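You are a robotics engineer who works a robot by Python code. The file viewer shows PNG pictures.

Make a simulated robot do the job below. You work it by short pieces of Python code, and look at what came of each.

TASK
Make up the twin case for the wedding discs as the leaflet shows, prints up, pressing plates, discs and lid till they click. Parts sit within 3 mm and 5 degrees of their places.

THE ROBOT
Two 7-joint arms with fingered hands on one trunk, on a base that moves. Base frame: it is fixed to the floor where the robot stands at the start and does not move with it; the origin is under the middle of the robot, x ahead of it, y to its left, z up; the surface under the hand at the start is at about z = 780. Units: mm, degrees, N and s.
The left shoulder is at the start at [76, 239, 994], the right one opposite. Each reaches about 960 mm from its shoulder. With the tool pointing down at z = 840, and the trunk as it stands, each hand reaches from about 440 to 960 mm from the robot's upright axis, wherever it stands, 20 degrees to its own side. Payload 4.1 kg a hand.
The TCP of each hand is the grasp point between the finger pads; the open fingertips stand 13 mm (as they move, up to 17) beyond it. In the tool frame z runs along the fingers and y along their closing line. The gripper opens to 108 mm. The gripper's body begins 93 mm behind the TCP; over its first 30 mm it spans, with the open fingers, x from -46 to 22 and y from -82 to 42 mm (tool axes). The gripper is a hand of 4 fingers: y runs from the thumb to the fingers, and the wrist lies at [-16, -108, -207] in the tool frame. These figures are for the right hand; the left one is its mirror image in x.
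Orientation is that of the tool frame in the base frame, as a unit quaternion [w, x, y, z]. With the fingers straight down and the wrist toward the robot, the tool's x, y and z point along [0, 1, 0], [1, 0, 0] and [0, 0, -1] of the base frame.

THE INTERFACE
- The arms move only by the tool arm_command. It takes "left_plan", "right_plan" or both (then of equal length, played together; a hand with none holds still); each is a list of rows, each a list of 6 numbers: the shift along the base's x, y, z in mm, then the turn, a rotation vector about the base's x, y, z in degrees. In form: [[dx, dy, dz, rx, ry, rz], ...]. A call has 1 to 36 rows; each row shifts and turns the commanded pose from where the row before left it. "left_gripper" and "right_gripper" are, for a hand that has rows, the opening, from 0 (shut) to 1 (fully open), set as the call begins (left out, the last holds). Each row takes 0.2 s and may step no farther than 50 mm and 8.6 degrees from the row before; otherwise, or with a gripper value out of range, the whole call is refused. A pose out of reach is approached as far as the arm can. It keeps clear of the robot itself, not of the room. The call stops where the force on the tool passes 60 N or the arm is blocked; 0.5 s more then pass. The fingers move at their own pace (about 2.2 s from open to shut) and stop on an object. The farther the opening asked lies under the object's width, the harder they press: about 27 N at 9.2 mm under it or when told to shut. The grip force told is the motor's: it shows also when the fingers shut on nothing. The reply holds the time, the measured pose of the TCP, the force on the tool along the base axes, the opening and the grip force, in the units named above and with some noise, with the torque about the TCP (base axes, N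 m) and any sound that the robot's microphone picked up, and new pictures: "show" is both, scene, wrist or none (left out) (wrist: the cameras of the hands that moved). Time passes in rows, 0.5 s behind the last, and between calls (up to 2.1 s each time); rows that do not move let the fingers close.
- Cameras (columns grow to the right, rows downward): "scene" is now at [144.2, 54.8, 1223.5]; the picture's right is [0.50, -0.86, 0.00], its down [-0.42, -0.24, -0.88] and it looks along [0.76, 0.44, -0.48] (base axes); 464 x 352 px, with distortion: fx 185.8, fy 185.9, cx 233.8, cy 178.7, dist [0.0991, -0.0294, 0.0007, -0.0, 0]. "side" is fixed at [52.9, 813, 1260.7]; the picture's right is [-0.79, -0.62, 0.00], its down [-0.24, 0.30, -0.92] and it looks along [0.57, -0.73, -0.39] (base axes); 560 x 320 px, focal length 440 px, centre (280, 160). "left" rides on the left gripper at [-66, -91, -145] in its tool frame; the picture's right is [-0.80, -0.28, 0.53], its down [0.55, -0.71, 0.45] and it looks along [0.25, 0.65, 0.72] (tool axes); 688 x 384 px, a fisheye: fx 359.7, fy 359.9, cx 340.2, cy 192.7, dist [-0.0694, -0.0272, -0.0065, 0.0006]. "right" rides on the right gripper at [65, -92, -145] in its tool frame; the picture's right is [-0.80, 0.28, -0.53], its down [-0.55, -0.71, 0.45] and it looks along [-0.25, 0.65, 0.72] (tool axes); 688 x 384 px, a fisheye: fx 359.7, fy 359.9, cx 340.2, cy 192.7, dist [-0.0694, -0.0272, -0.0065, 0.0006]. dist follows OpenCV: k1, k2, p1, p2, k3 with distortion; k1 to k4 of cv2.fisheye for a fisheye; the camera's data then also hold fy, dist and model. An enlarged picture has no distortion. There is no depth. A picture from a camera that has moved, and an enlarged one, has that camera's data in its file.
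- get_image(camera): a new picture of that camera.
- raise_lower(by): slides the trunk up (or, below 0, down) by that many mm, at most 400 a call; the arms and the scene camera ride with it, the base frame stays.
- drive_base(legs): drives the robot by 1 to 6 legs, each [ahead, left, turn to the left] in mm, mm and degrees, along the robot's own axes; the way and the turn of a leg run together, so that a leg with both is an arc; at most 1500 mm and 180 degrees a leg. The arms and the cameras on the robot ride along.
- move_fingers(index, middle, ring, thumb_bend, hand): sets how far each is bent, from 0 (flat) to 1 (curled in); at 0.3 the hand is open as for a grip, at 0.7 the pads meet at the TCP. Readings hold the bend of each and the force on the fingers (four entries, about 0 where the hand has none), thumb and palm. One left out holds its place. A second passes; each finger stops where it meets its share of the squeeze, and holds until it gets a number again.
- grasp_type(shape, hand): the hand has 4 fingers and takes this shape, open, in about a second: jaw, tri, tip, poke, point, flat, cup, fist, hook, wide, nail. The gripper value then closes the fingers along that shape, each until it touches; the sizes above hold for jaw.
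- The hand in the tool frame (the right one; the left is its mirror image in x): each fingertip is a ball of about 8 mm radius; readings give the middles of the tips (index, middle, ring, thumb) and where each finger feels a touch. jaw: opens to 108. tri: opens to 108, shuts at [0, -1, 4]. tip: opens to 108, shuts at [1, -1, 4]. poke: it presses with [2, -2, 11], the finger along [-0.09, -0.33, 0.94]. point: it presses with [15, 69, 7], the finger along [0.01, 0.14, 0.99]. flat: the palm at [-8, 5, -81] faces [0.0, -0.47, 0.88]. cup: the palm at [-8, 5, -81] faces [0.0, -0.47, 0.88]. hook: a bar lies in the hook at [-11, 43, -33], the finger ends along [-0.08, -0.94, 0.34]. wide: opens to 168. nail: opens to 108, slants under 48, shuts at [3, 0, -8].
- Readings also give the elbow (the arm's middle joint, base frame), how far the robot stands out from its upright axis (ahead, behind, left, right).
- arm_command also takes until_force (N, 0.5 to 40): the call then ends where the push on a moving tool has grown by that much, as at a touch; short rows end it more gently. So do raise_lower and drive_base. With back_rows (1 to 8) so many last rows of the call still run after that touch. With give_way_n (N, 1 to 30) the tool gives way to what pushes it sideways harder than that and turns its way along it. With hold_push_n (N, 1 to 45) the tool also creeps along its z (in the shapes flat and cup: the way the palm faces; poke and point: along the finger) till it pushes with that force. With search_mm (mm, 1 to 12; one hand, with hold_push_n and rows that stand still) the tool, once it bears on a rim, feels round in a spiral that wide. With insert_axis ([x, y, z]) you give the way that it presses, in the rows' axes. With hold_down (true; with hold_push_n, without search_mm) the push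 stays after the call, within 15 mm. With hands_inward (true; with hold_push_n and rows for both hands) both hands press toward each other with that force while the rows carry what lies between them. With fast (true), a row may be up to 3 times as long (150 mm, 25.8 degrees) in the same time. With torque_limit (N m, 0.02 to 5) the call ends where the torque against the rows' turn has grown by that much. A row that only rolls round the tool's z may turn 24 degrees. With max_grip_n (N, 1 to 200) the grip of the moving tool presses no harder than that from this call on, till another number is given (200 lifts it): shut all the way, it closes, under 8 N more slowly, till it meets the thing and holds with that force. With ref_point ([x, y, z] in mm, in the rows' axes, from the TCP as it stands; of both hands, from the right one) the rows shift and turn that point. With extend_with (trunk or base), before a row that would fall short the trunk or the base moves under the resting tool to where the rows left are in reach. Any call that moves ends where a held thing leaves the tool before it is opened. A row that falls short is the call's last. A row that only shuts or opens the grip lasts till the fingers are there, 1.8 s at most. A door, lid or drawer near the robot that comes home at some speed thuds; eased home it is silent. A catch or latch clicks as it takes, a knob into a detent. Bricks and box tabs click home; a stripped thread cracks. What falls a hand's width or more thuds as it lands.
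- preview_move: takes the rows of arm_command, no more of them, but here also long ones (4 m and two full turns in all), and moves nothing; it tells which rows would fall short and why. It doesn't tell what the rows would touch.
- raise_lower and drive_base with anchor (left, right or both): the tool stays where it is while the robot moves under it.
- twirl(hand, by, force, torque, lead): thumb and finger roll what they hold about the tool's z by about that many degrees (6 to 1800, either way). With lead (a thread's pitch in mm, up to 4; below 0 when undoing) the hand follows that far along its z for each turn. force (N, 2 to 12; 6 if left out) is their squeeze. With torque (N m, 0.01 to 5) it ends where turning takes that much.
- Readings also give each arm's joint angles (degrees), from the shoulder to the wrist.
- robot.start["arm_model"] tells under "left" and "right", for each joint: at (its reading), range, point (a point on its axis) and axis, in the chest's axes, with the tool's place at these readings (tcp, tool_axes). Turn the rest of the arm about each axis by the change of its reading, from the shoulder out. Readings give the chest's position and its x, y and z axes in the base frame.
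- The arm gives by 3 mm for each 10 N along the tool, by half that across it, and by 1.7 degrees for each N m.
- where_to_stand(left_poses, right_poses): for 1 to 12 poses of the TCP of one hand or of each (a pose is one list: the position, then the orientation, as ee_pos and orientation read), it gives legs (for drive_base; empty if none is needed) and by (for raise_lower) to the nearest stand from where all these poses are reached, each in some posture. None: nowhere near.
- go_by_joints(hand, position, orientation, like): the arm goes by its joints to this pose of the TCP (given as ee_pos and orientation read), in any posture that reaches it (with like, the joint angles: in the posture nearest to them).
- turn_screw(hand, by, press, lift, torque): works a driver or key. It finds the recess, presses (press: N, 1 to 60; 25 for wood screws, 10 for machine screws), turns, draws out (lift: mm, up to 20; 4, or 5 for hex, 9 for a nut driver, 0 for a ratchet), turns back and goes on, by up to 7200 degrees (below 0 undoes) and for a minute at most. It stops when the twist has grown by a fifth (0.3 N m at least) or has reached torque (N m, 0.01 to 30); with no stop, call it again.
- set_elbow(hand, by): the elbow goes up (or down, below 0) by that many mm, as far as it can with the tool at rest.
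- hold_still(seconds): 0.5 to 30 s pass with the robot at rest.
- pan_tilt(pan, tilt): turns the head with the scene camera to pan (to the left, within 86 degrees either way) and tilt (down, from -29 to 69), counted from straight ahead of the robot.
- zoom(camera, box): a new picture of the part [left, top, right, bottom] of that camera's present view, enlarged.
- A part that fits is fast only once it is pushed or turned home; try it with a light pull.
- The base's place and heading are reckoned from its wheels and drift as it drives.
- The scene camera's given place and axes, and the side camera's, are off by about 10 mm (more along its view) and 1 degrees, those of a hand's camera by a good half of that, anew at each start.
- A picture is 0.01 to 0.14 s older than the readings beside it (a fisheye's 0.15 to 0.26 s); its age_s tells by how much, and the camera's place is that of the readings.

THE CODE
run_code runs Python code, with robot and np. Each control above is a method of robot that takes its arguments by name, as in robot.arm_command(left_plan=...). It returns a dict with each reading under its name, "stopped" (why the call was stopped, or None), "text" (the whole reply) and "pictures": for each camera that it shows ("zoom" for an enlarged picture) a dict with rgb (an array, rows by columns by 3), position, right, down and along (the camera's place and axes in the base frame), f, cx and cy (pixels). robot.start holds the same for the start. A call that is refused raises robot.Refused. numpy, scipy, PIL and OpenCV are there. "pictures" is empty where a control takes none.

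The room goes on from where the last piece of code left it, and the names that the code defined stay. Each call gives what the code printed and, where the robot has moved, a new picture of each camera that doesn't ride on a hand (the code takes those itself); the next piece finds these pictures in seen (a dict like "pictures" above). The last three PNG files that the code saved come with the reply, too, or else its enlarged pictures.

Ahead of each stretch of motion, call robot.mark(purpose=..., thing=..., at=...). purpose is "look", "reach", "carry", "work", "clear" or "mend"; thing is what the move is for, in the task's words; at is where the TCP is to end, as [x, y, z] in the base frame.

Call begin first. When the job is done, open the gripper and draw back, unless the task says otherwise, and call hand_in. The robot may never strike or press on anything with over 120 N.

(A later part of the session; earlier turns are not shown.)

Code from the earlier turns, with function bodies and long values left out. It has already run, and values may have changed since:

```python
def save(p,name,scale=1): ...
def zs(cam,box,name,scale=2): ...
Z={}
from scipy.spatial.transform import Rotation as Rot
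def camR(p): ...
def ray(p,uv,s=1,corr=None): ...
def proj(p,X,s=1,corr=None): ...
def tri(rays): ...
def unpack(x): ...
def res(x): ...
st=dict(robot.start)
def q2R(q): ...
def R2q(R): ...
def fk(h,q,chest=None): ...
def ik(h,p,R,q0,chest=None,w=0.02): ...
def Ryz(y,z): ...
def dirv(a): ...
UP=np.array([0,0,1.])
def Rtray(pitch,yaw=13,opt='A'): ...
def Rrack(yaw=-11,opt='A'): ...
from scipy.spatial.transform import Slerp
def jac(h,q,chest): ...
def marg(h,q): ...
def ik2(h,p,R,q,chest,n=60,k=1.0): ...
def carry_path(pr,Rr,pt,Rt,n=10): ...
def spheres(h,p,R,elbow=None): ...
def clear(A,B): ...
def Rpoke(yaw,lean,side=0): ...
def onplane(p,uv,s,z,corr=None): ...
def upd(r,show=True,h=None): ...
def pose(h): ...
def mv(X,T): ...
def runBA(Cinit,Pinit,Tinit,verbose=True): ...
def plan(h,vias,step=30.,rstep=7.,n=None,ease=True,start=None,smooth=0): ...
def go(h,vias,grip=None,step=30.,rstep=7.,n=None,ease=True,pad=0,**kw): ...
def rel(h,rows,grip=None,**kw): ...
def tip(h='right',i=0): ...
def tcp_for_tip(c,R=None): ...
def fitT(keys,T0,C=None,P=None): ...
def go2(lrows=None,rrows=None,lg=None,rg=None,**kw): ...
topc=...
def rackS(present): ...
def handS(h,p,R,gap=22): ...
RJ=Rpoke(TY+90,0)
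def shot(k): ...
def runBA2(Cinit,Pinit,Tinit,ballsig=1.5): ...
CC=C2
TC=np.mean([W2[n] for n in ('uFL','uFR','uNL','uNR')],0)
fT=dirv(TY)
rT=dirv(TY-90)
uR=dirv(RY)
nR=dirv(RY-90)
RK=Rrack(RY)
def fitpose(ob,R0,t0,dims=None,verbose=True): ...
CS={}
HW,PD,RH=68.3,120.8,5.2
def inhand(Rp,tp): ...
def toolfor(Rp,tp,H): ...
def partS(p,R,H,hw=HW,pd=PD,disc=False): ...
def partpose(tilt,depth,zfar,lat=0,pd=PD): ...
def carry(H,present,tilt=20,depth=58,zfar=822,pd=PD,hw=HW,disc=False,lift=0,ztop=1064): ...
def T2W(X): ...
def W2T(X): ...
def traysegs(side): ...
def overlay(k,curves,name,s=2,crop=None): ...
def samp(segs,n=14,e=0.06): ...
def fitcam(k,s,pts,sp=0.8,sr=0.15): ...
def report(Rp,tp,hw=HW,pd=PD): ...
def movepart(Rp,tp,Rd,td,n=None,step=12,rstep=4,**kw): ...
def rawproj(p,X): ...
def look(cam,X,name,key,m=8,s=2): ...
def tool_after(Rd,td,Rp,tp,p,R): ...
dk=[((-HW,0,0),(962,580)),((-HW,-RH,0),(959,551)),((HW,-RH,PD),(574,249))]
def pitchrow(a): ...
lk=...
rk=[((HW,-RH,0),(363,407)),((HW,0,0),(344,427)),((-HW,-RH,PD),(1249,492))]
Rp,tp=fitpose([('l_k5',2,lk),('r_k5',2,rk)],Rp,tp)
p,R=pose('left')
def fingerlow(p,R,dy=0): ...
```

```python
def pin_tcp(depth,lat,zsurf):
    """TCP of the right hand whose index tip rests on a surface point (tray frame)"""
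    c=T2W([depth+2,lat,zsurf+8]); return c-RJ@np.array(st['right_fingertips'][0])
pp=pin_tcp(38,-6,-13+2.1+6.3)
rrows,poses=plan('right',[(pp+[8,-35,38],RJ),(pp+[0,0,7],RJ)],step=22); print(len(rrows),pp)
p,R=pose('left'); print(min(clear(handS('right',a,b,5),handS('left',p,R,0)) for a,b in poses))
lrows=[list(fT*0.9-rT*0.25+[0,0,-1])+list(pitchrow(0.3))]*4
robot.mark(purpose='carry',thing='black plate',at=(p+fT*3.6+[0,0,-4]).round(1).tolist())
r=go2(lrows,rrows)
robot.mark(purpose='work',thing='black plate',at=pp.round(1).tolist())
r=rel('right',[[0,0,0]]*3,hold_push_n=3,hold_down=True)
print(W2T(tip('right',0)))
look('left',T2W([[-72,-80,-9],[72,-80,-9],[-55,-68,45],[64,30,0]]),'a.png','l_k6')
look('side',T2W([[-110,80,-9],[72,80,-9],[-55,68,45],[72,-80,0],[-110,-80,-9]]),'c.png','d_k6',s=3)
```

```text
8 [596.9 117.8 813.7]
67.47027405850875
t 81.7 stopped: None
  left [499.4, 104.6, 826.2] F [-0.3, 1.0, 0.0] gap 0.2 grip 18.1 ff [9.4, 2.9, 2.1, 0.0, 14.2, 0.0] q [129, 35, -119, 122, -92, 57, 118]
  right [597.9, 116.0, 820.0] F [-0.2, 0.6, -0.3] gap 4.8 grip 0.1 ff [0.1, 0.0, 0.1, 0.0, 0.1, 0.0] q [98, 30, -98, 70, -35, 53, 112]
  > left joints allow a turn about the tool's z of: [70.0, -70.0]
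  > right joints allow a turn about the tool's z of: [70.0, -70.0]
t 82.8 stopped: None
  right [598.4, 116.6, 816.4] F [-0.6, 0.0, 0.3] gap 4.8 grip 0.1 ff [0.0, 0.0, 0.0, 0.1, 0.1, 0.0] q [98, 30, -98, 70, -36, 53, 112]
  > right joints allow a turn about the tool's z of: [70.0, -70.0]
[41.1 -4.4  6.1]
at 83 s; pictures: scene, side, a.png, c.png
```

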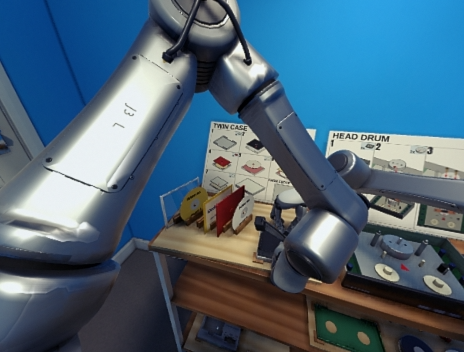

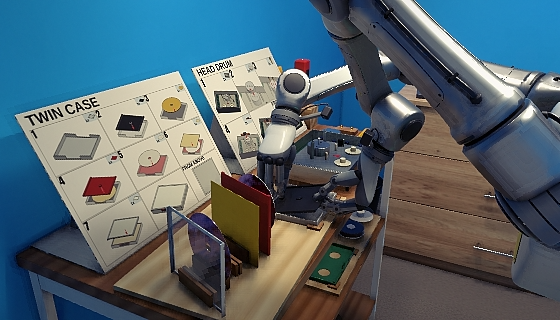

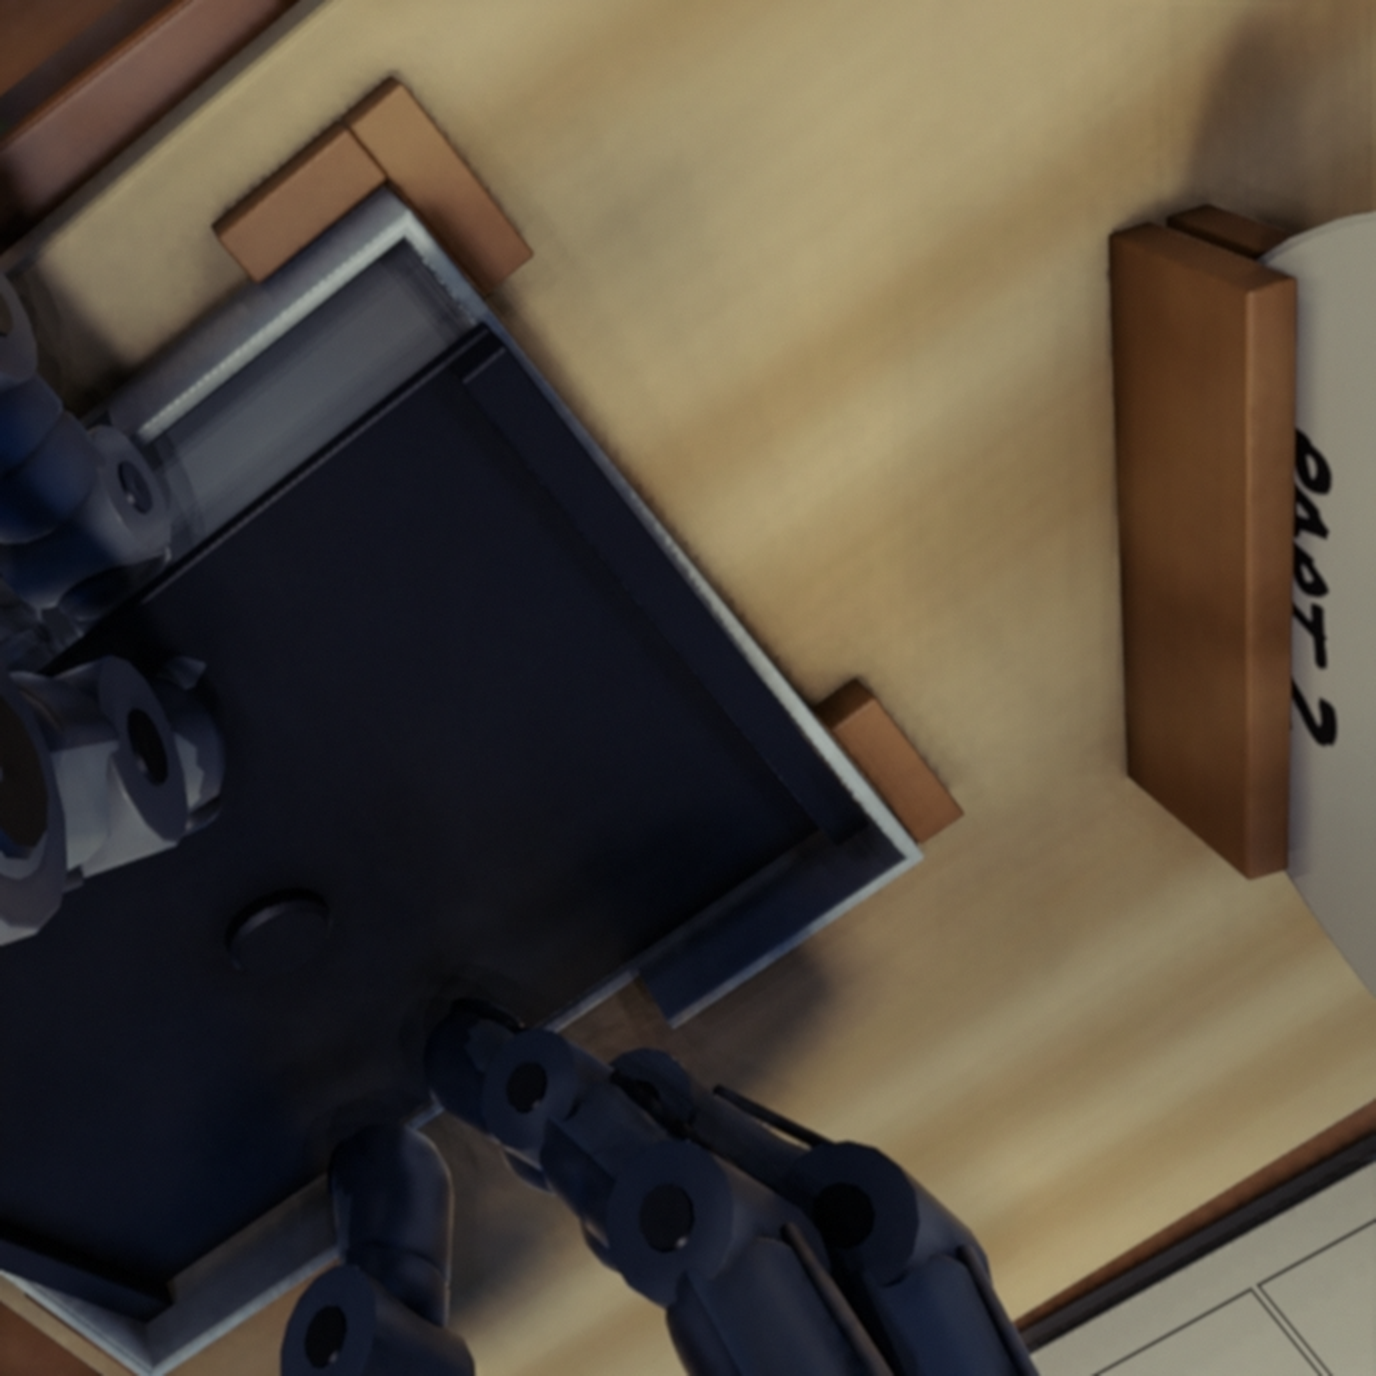

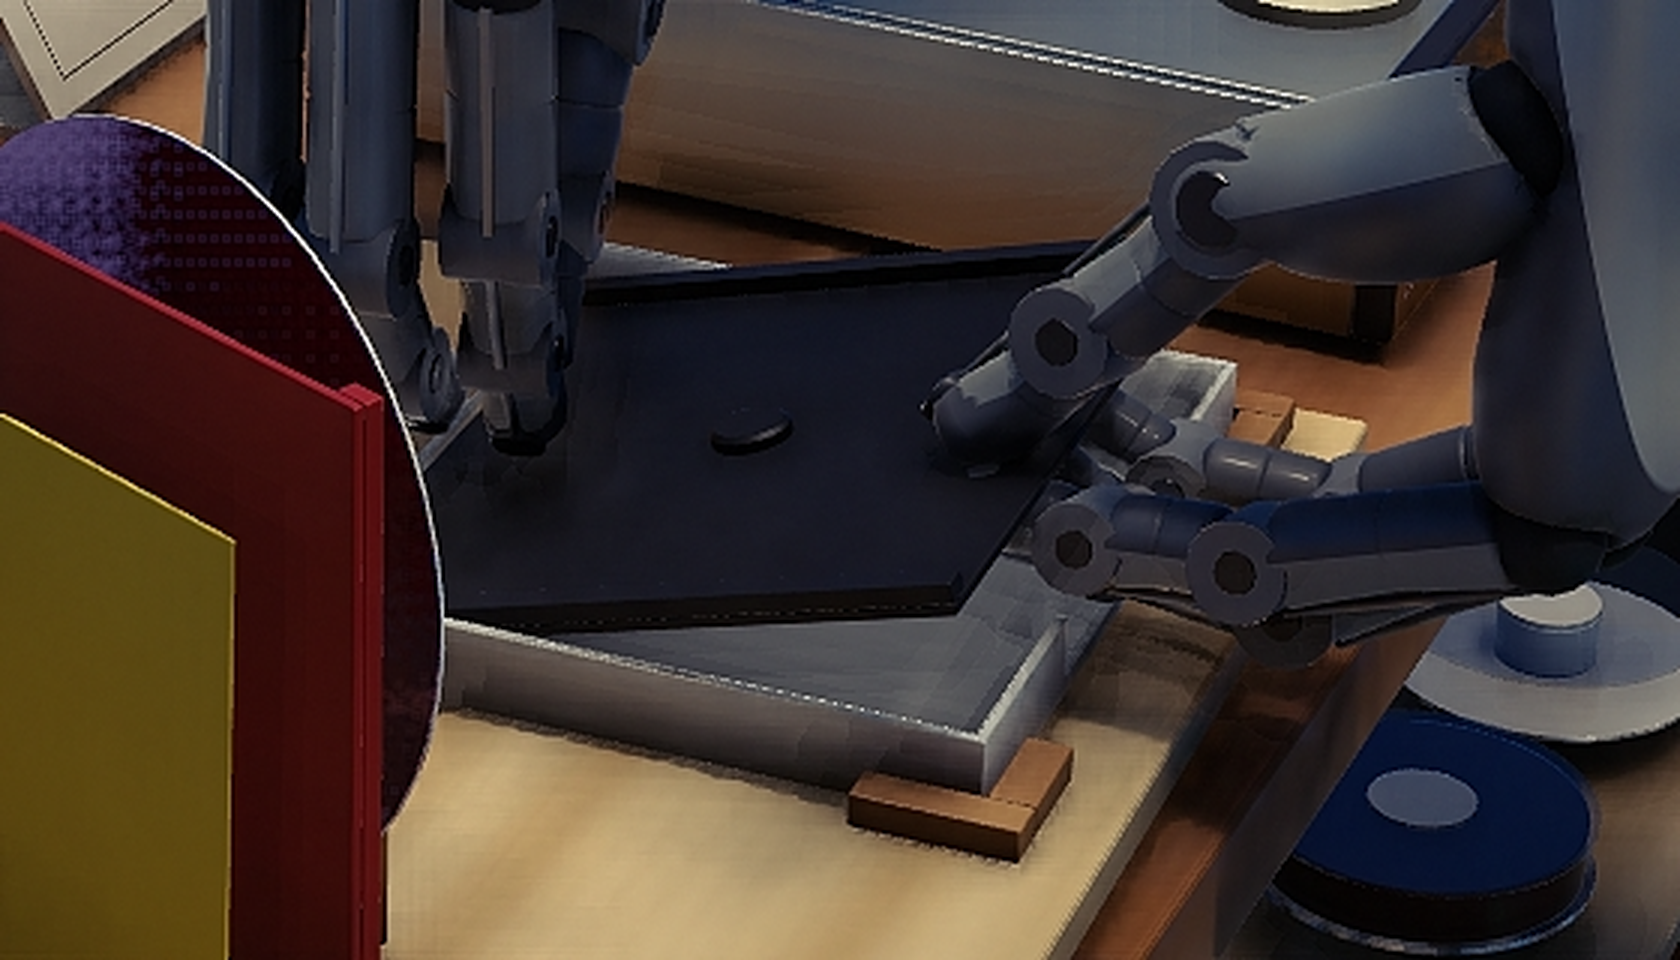

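```python
r=upd(robot.hold_still(seconds=0.5)); print(W2T(tip('right',0)))
```

```text
t 83.3 stopped: None
  left [499.4, 104.6, 826.1] F [-1.3, 0.1, 0.1] gap 0.2 grip 17.7 ff [9.2, 2.5, 2.5, 0.0, 14.4, 0.0] q [129, 35, -119, 122, -92, 57, 118]
  right [598.5, 115.5, 816.2] F [-0.3, 1.0, 0.0] gap 4.8 grip 0.1 ff [0.1, 0.0, 0.0, 0.0, 0.0, 0.1] q [98, 30, -98, 70, -36, 53, 112]
[40.9 -3.3  5.9]
at 83 s; pictures: scene, side
```

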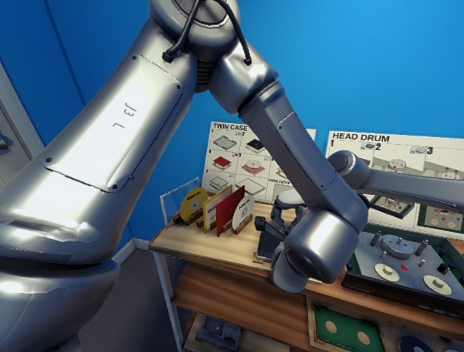

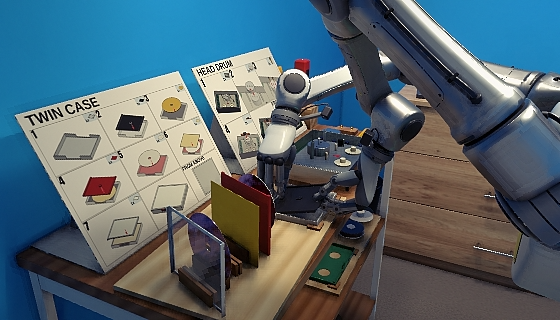

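```python
r=rel('right',[[0,0,-1.2]]*2+[[0,0,0]]*5,hold_push_n=3,hold_down=True)
print(W2T(tip('right',0)))
```

```text
t 85.2 stopped: None
  right [597.7, 116.9, 814.4] F [-0.6, 0.1, 4.3] gap 5.5 grip 0.0 ff [3.8, 0.1, 0.0, 0.0, 0.1, 0.0] q [98, 30, -98, 70, -36, 53, 112]
  > right joints allow a turn about the tool's z of: [70.0, -70.0]
[41.4 -5.8  4.1]
at 85 s; pictures: scene, side
```

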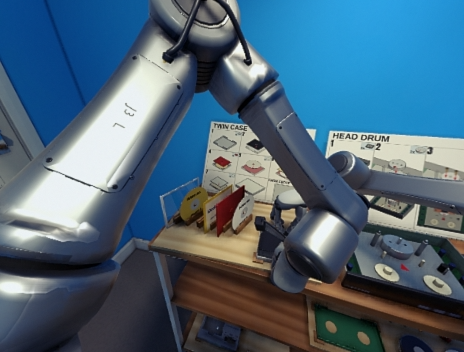

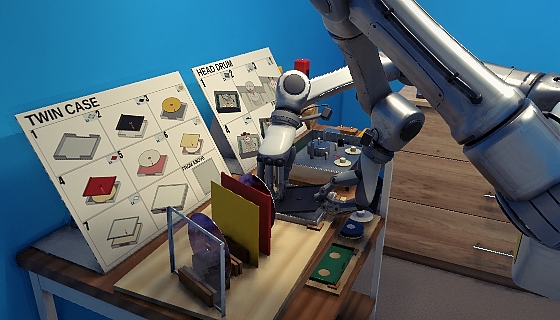

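```python
p,_=pose('left')
robot.mark(purpose='clear',thing='black plate',at=(p-fT*40).round(1).tolist())
def wd(a,dz=0,pt=0): return list(-fT*a+[0,0,dz])+list(pitchrow(pt))
r=rel('left',[wd(0)]*2+[wd(2,0,1),wd(3,-1,1.5),wd(3,-1.5,1.5),wd(3,-1.5,1),wd(3,-1),wd(4),wd(8),wd(12,3)],grip=0.07)
upd(r,h='right'); print(W2T(tip('right',0)))
look('left',T2W([[-72,-80,-9],[72,-80,-9],[-55,30,0],[64,30,0]]),'a.png','l_k7')
look('side',T2W([[-110,80,-9],[72,80,-9],[-55,68,45],[72,-80,0],[-110,-80,-9]]),'c.png','d_k7',s=3)
```

```text
t 88.3 stopped: None
  left [462.2, 94.2, 822.7] F [-0.2, 0.1, -0.3] gap 6.6 grip 0.1 ff [0.1, 0.0, 0.0, 0.0, 0.0, 0.1] q [130, 35, -117, 125, -88, 56, 118]
  > left joints allow a turn about the tool's z of: [70.0, -60.0]
t 88.3 stopped: None
  right [599.3, 116.5, 810.7] F [0.3, -0.1, 0.1] gap 6.1 grip 0.2 ff [0.0, 0.0, 0.0, 0.1, 0.1, 0.0] q [97, 30, -98, 70, -36, 53, 112]
  > left joints allow a turn about the tool's z of: [70.0, -60.0]
[42.  -5.2  1.1]
at 88 s; pictures: scene, side, a.png, c.png
```

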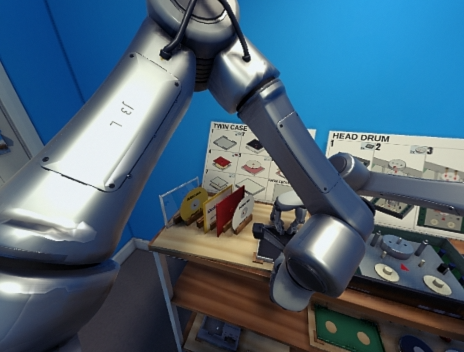

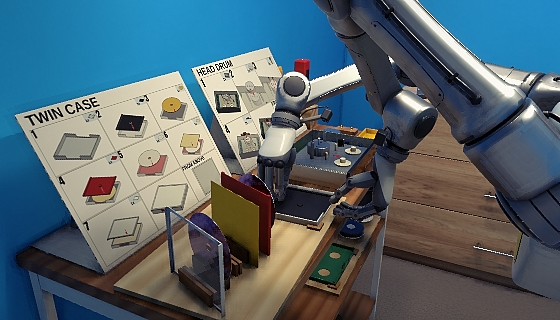

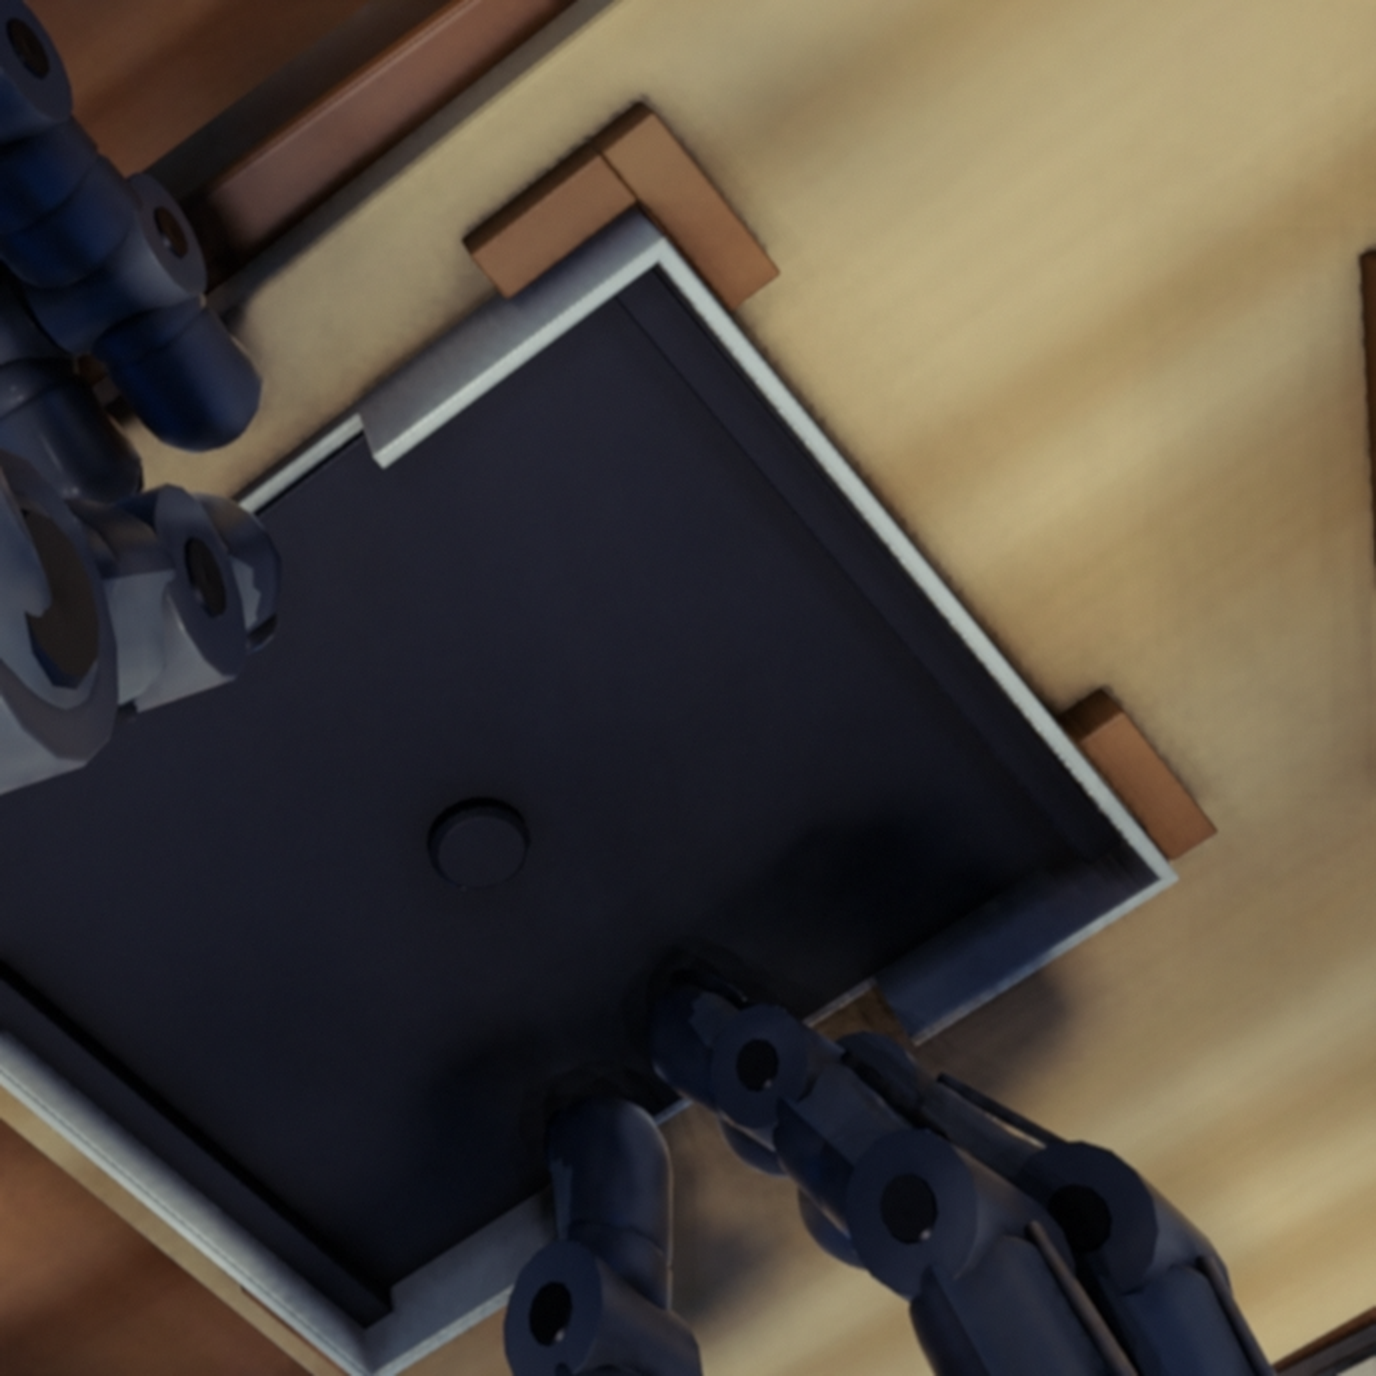

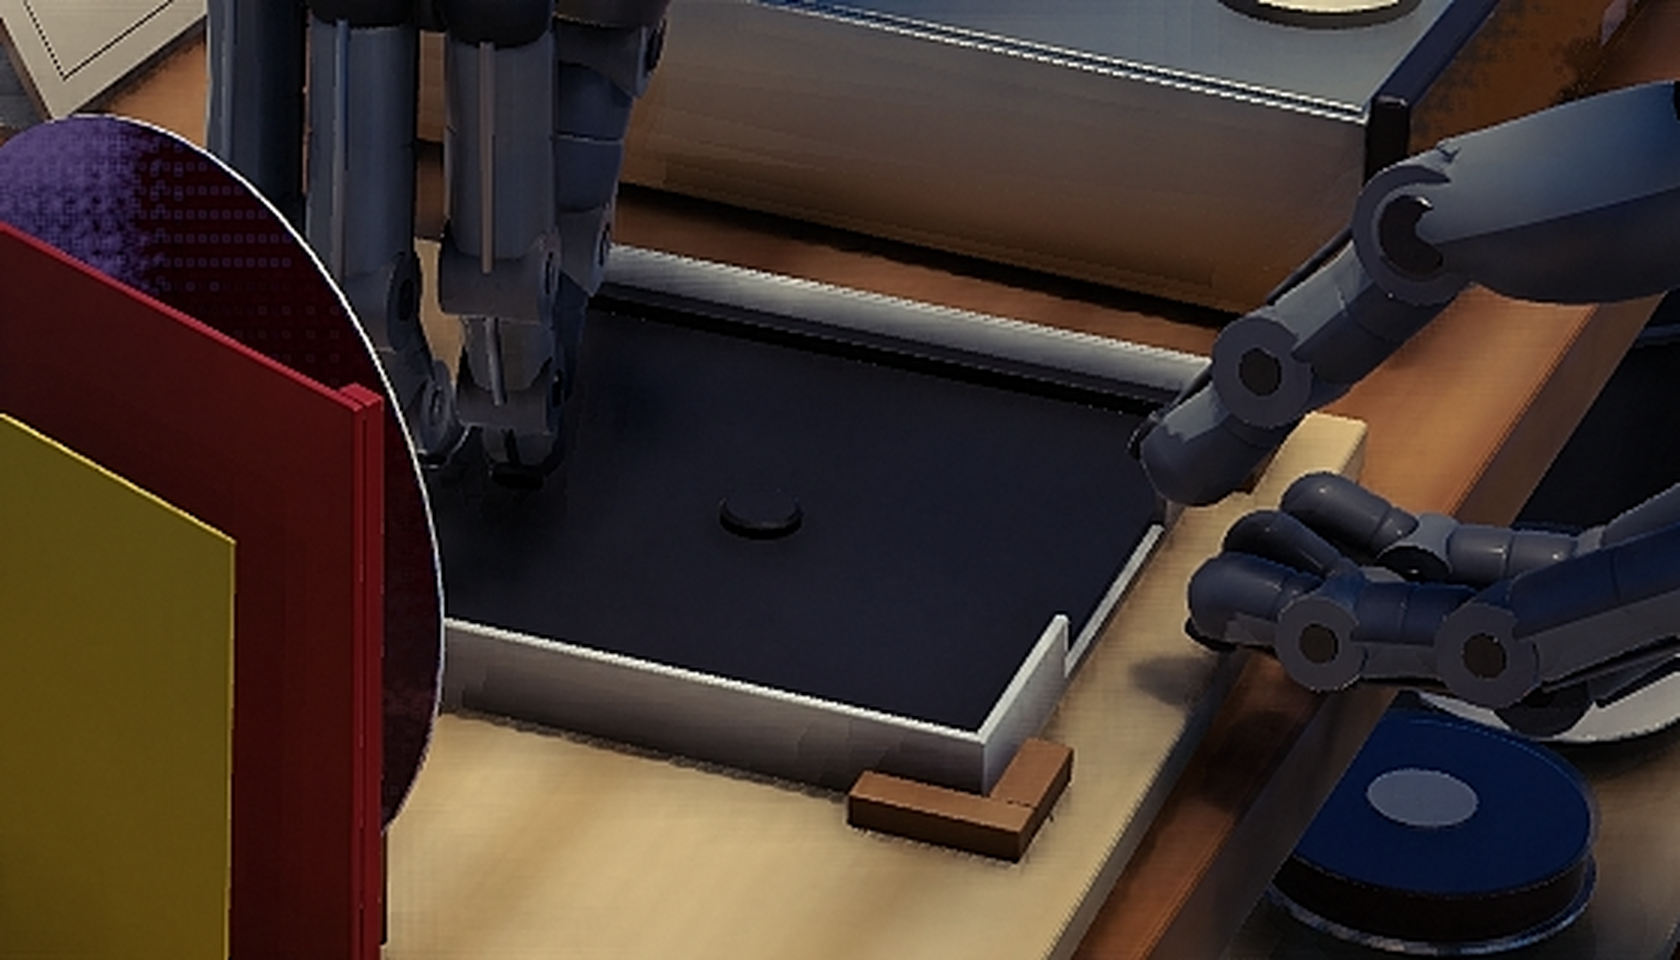

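```python
gc=topc['gold']-[0,0,60]
box=np.array([gc+a*uR+[0,0,b] for a in (-65,65) for b in (-60,65)])
look('scene',box,'a.png','s_g',s=3,m=3); look('side',box,'b.png','d_g',s=3,m=3)
def circ(c,n,r,N=60,a0=0,a1=360):
    n=n/np.linalg.norm(n); u=np.cross(n,UP if abs(n[2])<0.8 else fT); u/=np.linalg.norm(u); v=np.cross(u,n)
    t=np.radians(np.linspace(a0,a1,N,endpoint=False)); return c+r*(np.outer(np.cos(t),u)+np.outer(np.sin(t),v))
overlay('s_g',[(circ(gc,nR,60,120),'red'),(circ(gc,nR,7.5,24),'red')],'a.png',3)
overlay('d_g',[(circ(gc,nR,60,120),'red'),(circ(gc,nR,7.5,24),'red')],'b.png',3)
print(gc)
```

```text
[518.5 400.1 850.6]
at 88 s; pictures: a.png, b.png
```

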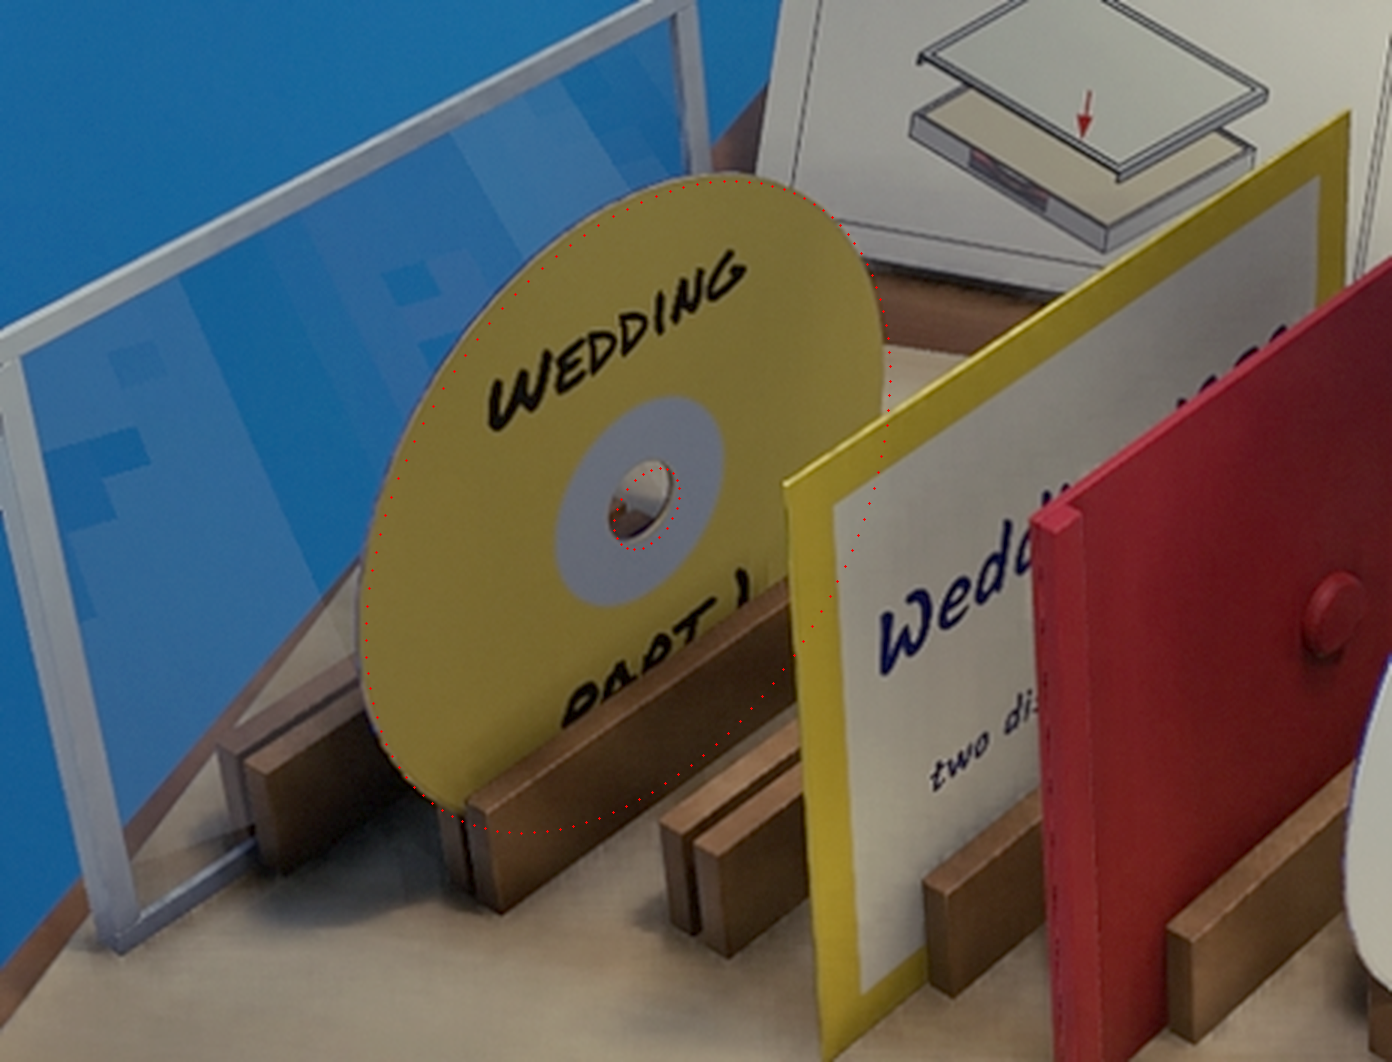

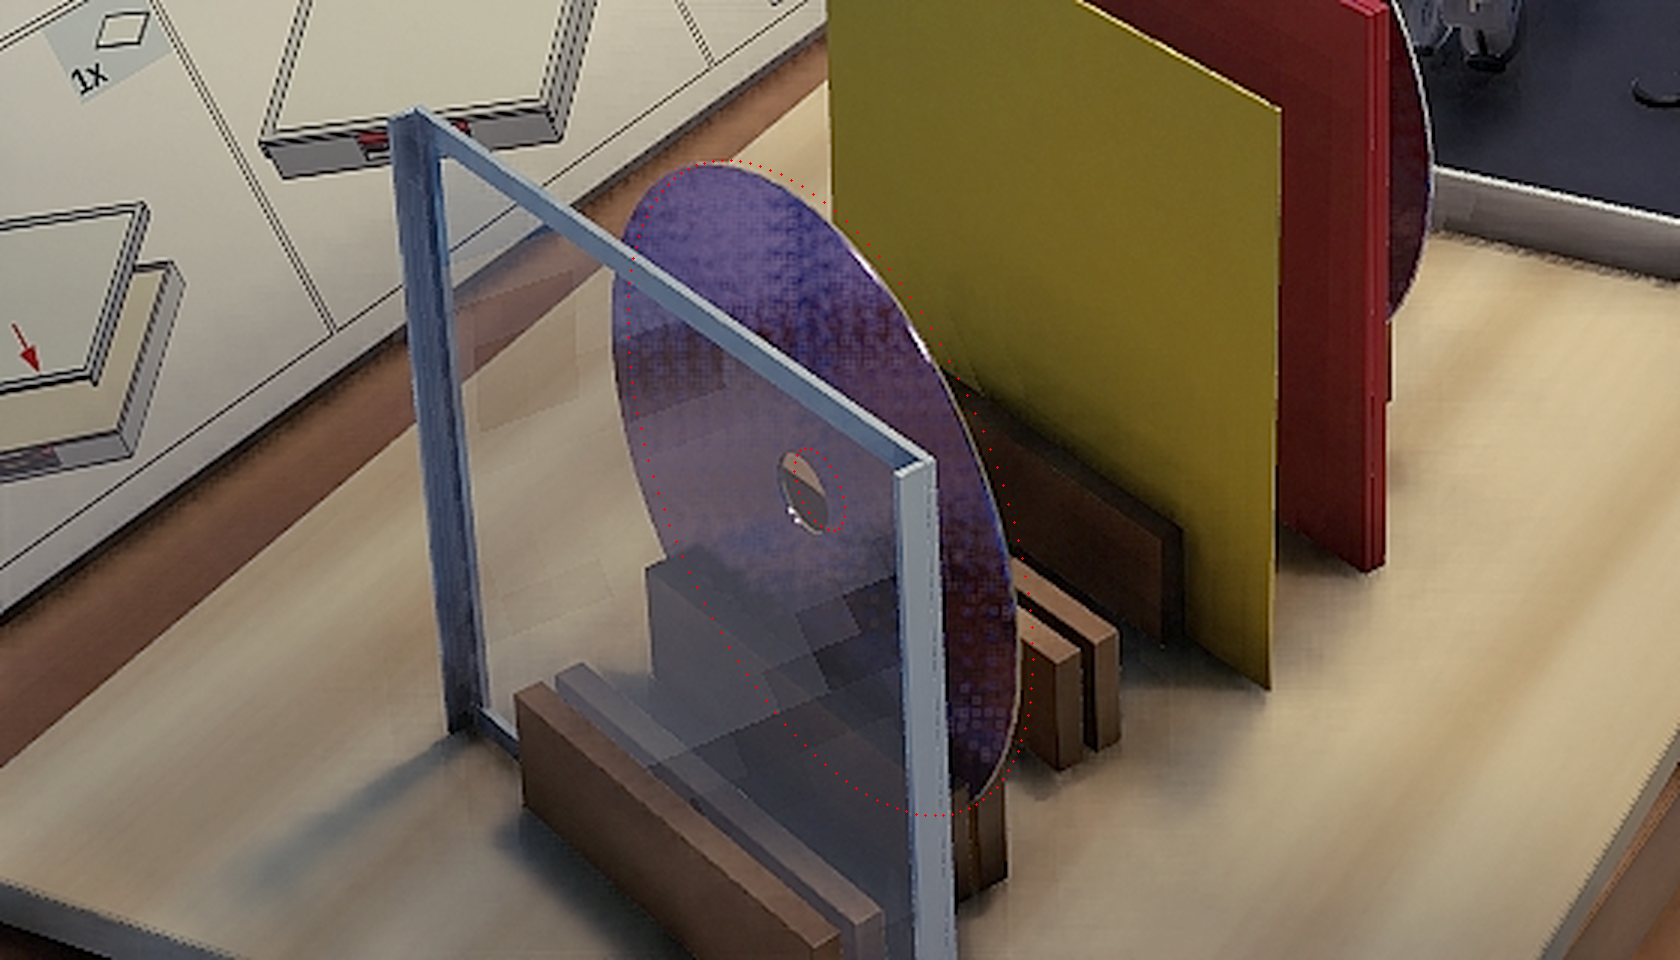

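```python
gc=tri([ray(Z['s_g'],(640,500),3,CC['s']),ray(Z['d_g'],(804,493),3,CC['d'])]); print(gc)
topc['gold']=np.array([gc[0],gc[1],910.8])
def torack(name,present,rposes=None,off=9.5):
    p0,R0=pose('left'); hov=topc[name]+off*uR; hov[2]=topc[name][2]+24
    sl=Slerp([0,1],Rot.from_matrix([R0,RK])); S=lambda s: sl(s).as_matrix()
    vias=[(p0+[-6,18,62],S(.12)),([p0[0]+8,0.5*(p0[1]+hov[1]),975],S(.55)),(hov+[-10,-16,34],S(.93)),(hov,RK)]
    rows,poses=plan('left',vias,step=38,rstep=7.8); RS=rackS(present)
    pr,Rr=pose('right'); rp=rposes or [(pr,Rr)]; qq=np.array(st['left_joint angles']); cl=[]
    for i,(p,R) in enumerate(poses):
        qq,e,pts=ik2('left',p,R,qq,np.array(st['chest position']),n=8); a,b=rp[min(i,len(rp)-1)]
        cl.append(round(clear(spheres('left',p,R,pts[3]),spheres('right',a,b,np.array(st['right_elbow'])))))
    print(len(rows),'rack',[round(clear(handS('left',p,R,12),RS)) for p,R in poses]); print('right',cl)
    t=robot.preview_move(left_plan=rows)['text'].split('\n')[0]; print(t); return rows,hov,t.startswith('every')
pr,_=pose('right'); pc=T2W([0.5,0,-11+8+4+7])
rrows,rposes=plan('right',[(pr+[0,0,0],RJ),(pr+[-8,-2,7],RJ),(pc,RJ)],n=6); rrows=[[0]*6]*7+rrows; rposes=[rposes[0]]*7+rposes
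present=['lid','gold','card','red','white']
lrows,hov,ok=torack('gold',present,rposes,off=9)
```

```text
[519.7 402.7 850.8]
17 rack [141, 138, 129, 116, 100, 82, 66, 55, 50, 51, 47, 43, 41, 41, 50, 41, 26, 11]
right [110, 107, 107, 108, 111, 116, 124, 133, 140, 141, 145, 153, 165, 180, 196, 210, 213, 202]
every row is in reach
at 88 s; pictures: scene, side
```

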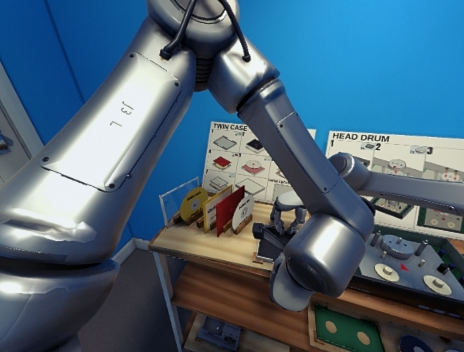

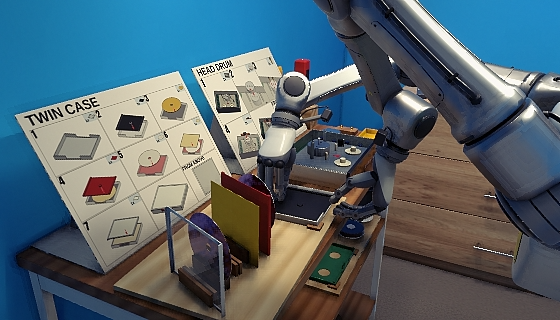

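```python
rrows,_=plan('right',[(pr+[-8,-2,7],RJ),(pc,RJ)],n=6)
robot.mark(purpose='reach',thing='gold disc',at=[round(hov[0],1),round(hov[1],1),902])
r=go2(lrows,rrows,lg=0.11,rg=0.2)
print([W2T(tip('right',i)).round(1).tolist() for i in range(4)])
look('side',T2W([[-72,80,-9],[72,80,-9],[72,-80,0],[-72,-80,-9]]),'a.png','d_p0',s=3)
robot.mark(purpose='work',thing='black plate',at=T2W([0.5,0,0]).round(1).tolist())
r=rel('right',[[0,0,-3]]*2+[[0,0,-1.5]]*12,until_force=28)
print([W2T(tip('right',i)).round(1).tolist() for i in range(4)])
look('side',T2W([[-72,80,-9],[72,80,-9],[72,-80,0],[-72,-80,-9]]),'b.png','d_p1',s=3)
```

```text
t 92.9 stopped: None
  left [530.4, 400.6, 935.1] F [-0.2, -0.5, -0.5] gap 11.6 grip 0.1 ff [0.0, 0.0, 0.0, 0.0, 0.1, 0.0] q [126, 80, -119, 106, -92, 98, -60]
  right [548.2, 108.3, 811.0] F [0.2, -0.1, 0.0] gap 21.4 grip 0.1 ff [0.1, 0.1, 0.0, 0.1, 0.0, 0.0] q [99, 34, -99, 83, -39, 46, 118]
  > left joints allow a turn about the tool's z of: [90.0, -250.0]
  > right joints allow a turn about the tool's z of: [80.0, -320.0]
[[-8.9, -18.6, 1.9], [8.5, -19.2, 1.8], [26.0, -20.3, 4.8], [0.8, 17.8, 1.7]]
t 95.5 stopped: stopped in row 10 (right hand): the force on the tool changed by as much as was asked; the commanded pose now lies on the row's line, as far along as the tool got
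  right [548.4, 110.2, 809.4] F [1.5, 1.5, 2.2] gap 20.7 grip 0.0 ff [0.4, 0.0, 0.1, 0.0, 2.6, 0.1] q [99, 34, -99, 83, -39, 46, 118]
  > right joints allow a turn about the tool's z of: [80.0, -320.0]
  > heard: snap
  > stopped in row 10 (right hand): the force on the tool changed by as much as was asked; the commanded pose now lies on the row's line, as far along as the tool got
[[-7.7, -20.9, -0.5], [9.2, -20.9, 0.1], [26.7, -22.0, 3.1], [1.9, 17.1, 0.9]]
at 95 s; pictures: scene, side, a.png, b.png
```

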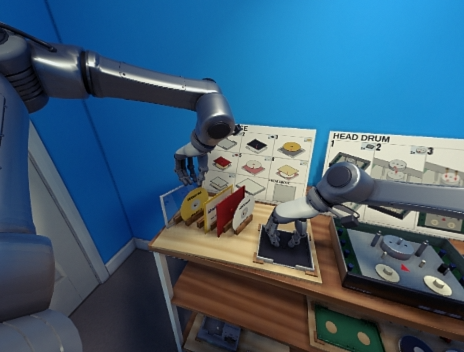

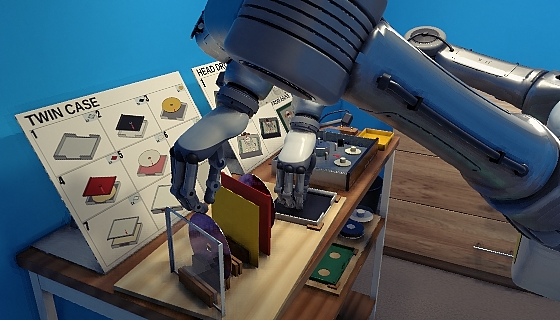

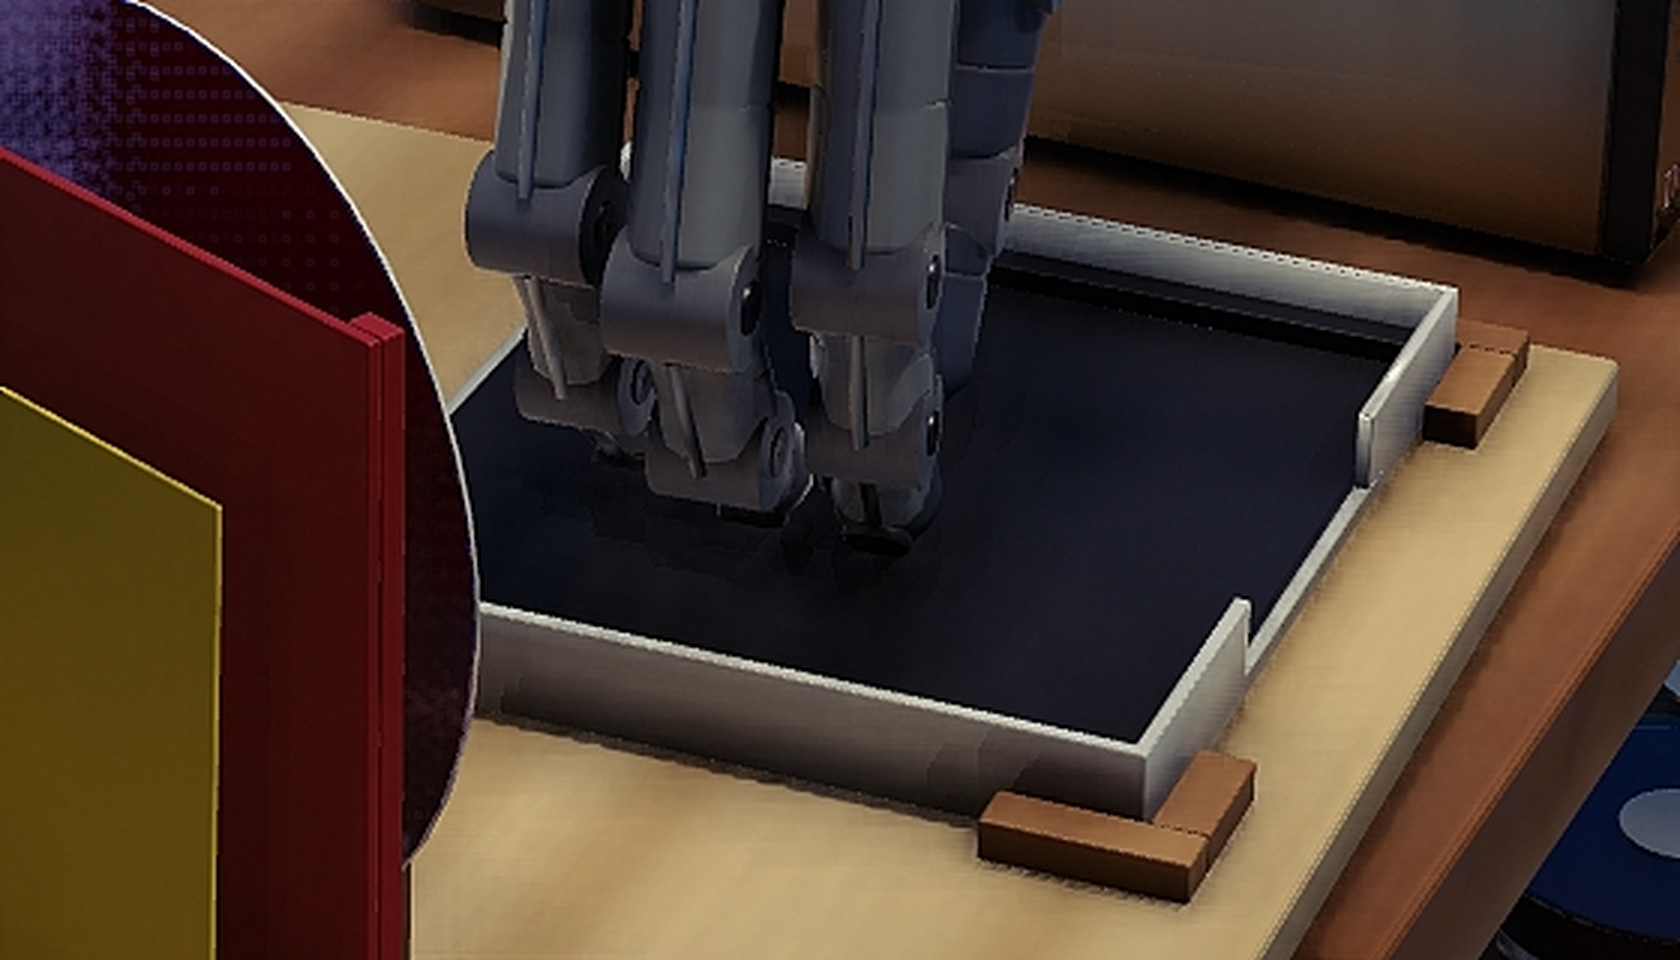

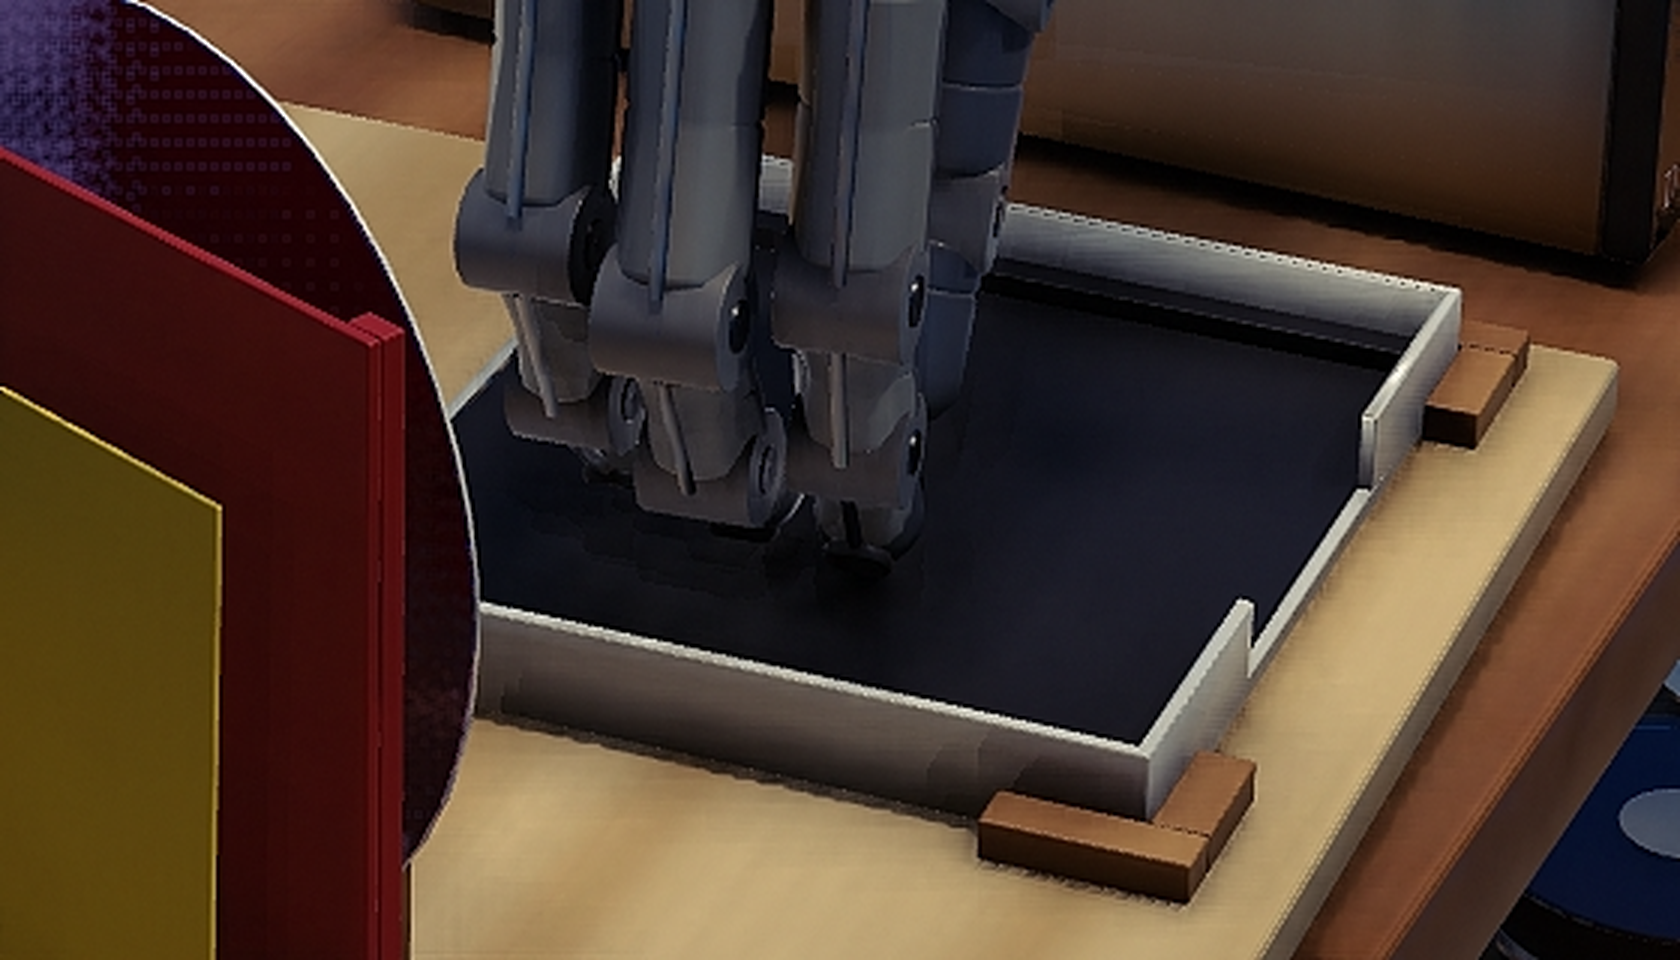

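```python
look('left',np.vstack([circ(gc,nR,62,24),[pose('left')[0]]]),'a.png','l_g')
overlay('l_g',[(circ(gc+nR*0.6,nR,60,120),'red'),(circ(gc+nR*0.6,nR,7.5,24),'red'),(np.array([tip('left',i) for i in range(4)]),'lime')],'a.png',2)
print([(round((tip('left',i)-gc)@nR,1),round((tip('left',i)-gc)@uR,1)) for i in range(4)])
```

```text
[(np.float64(-11.7), np.float64(21.8)), (np.float64(-13.2), np.float64(1.6)), (np.float64(-13.1), np.float64(-16.1)), (np.float64(14.9), np.float64(11.4))]
at 95 s; pictures: a.png
```

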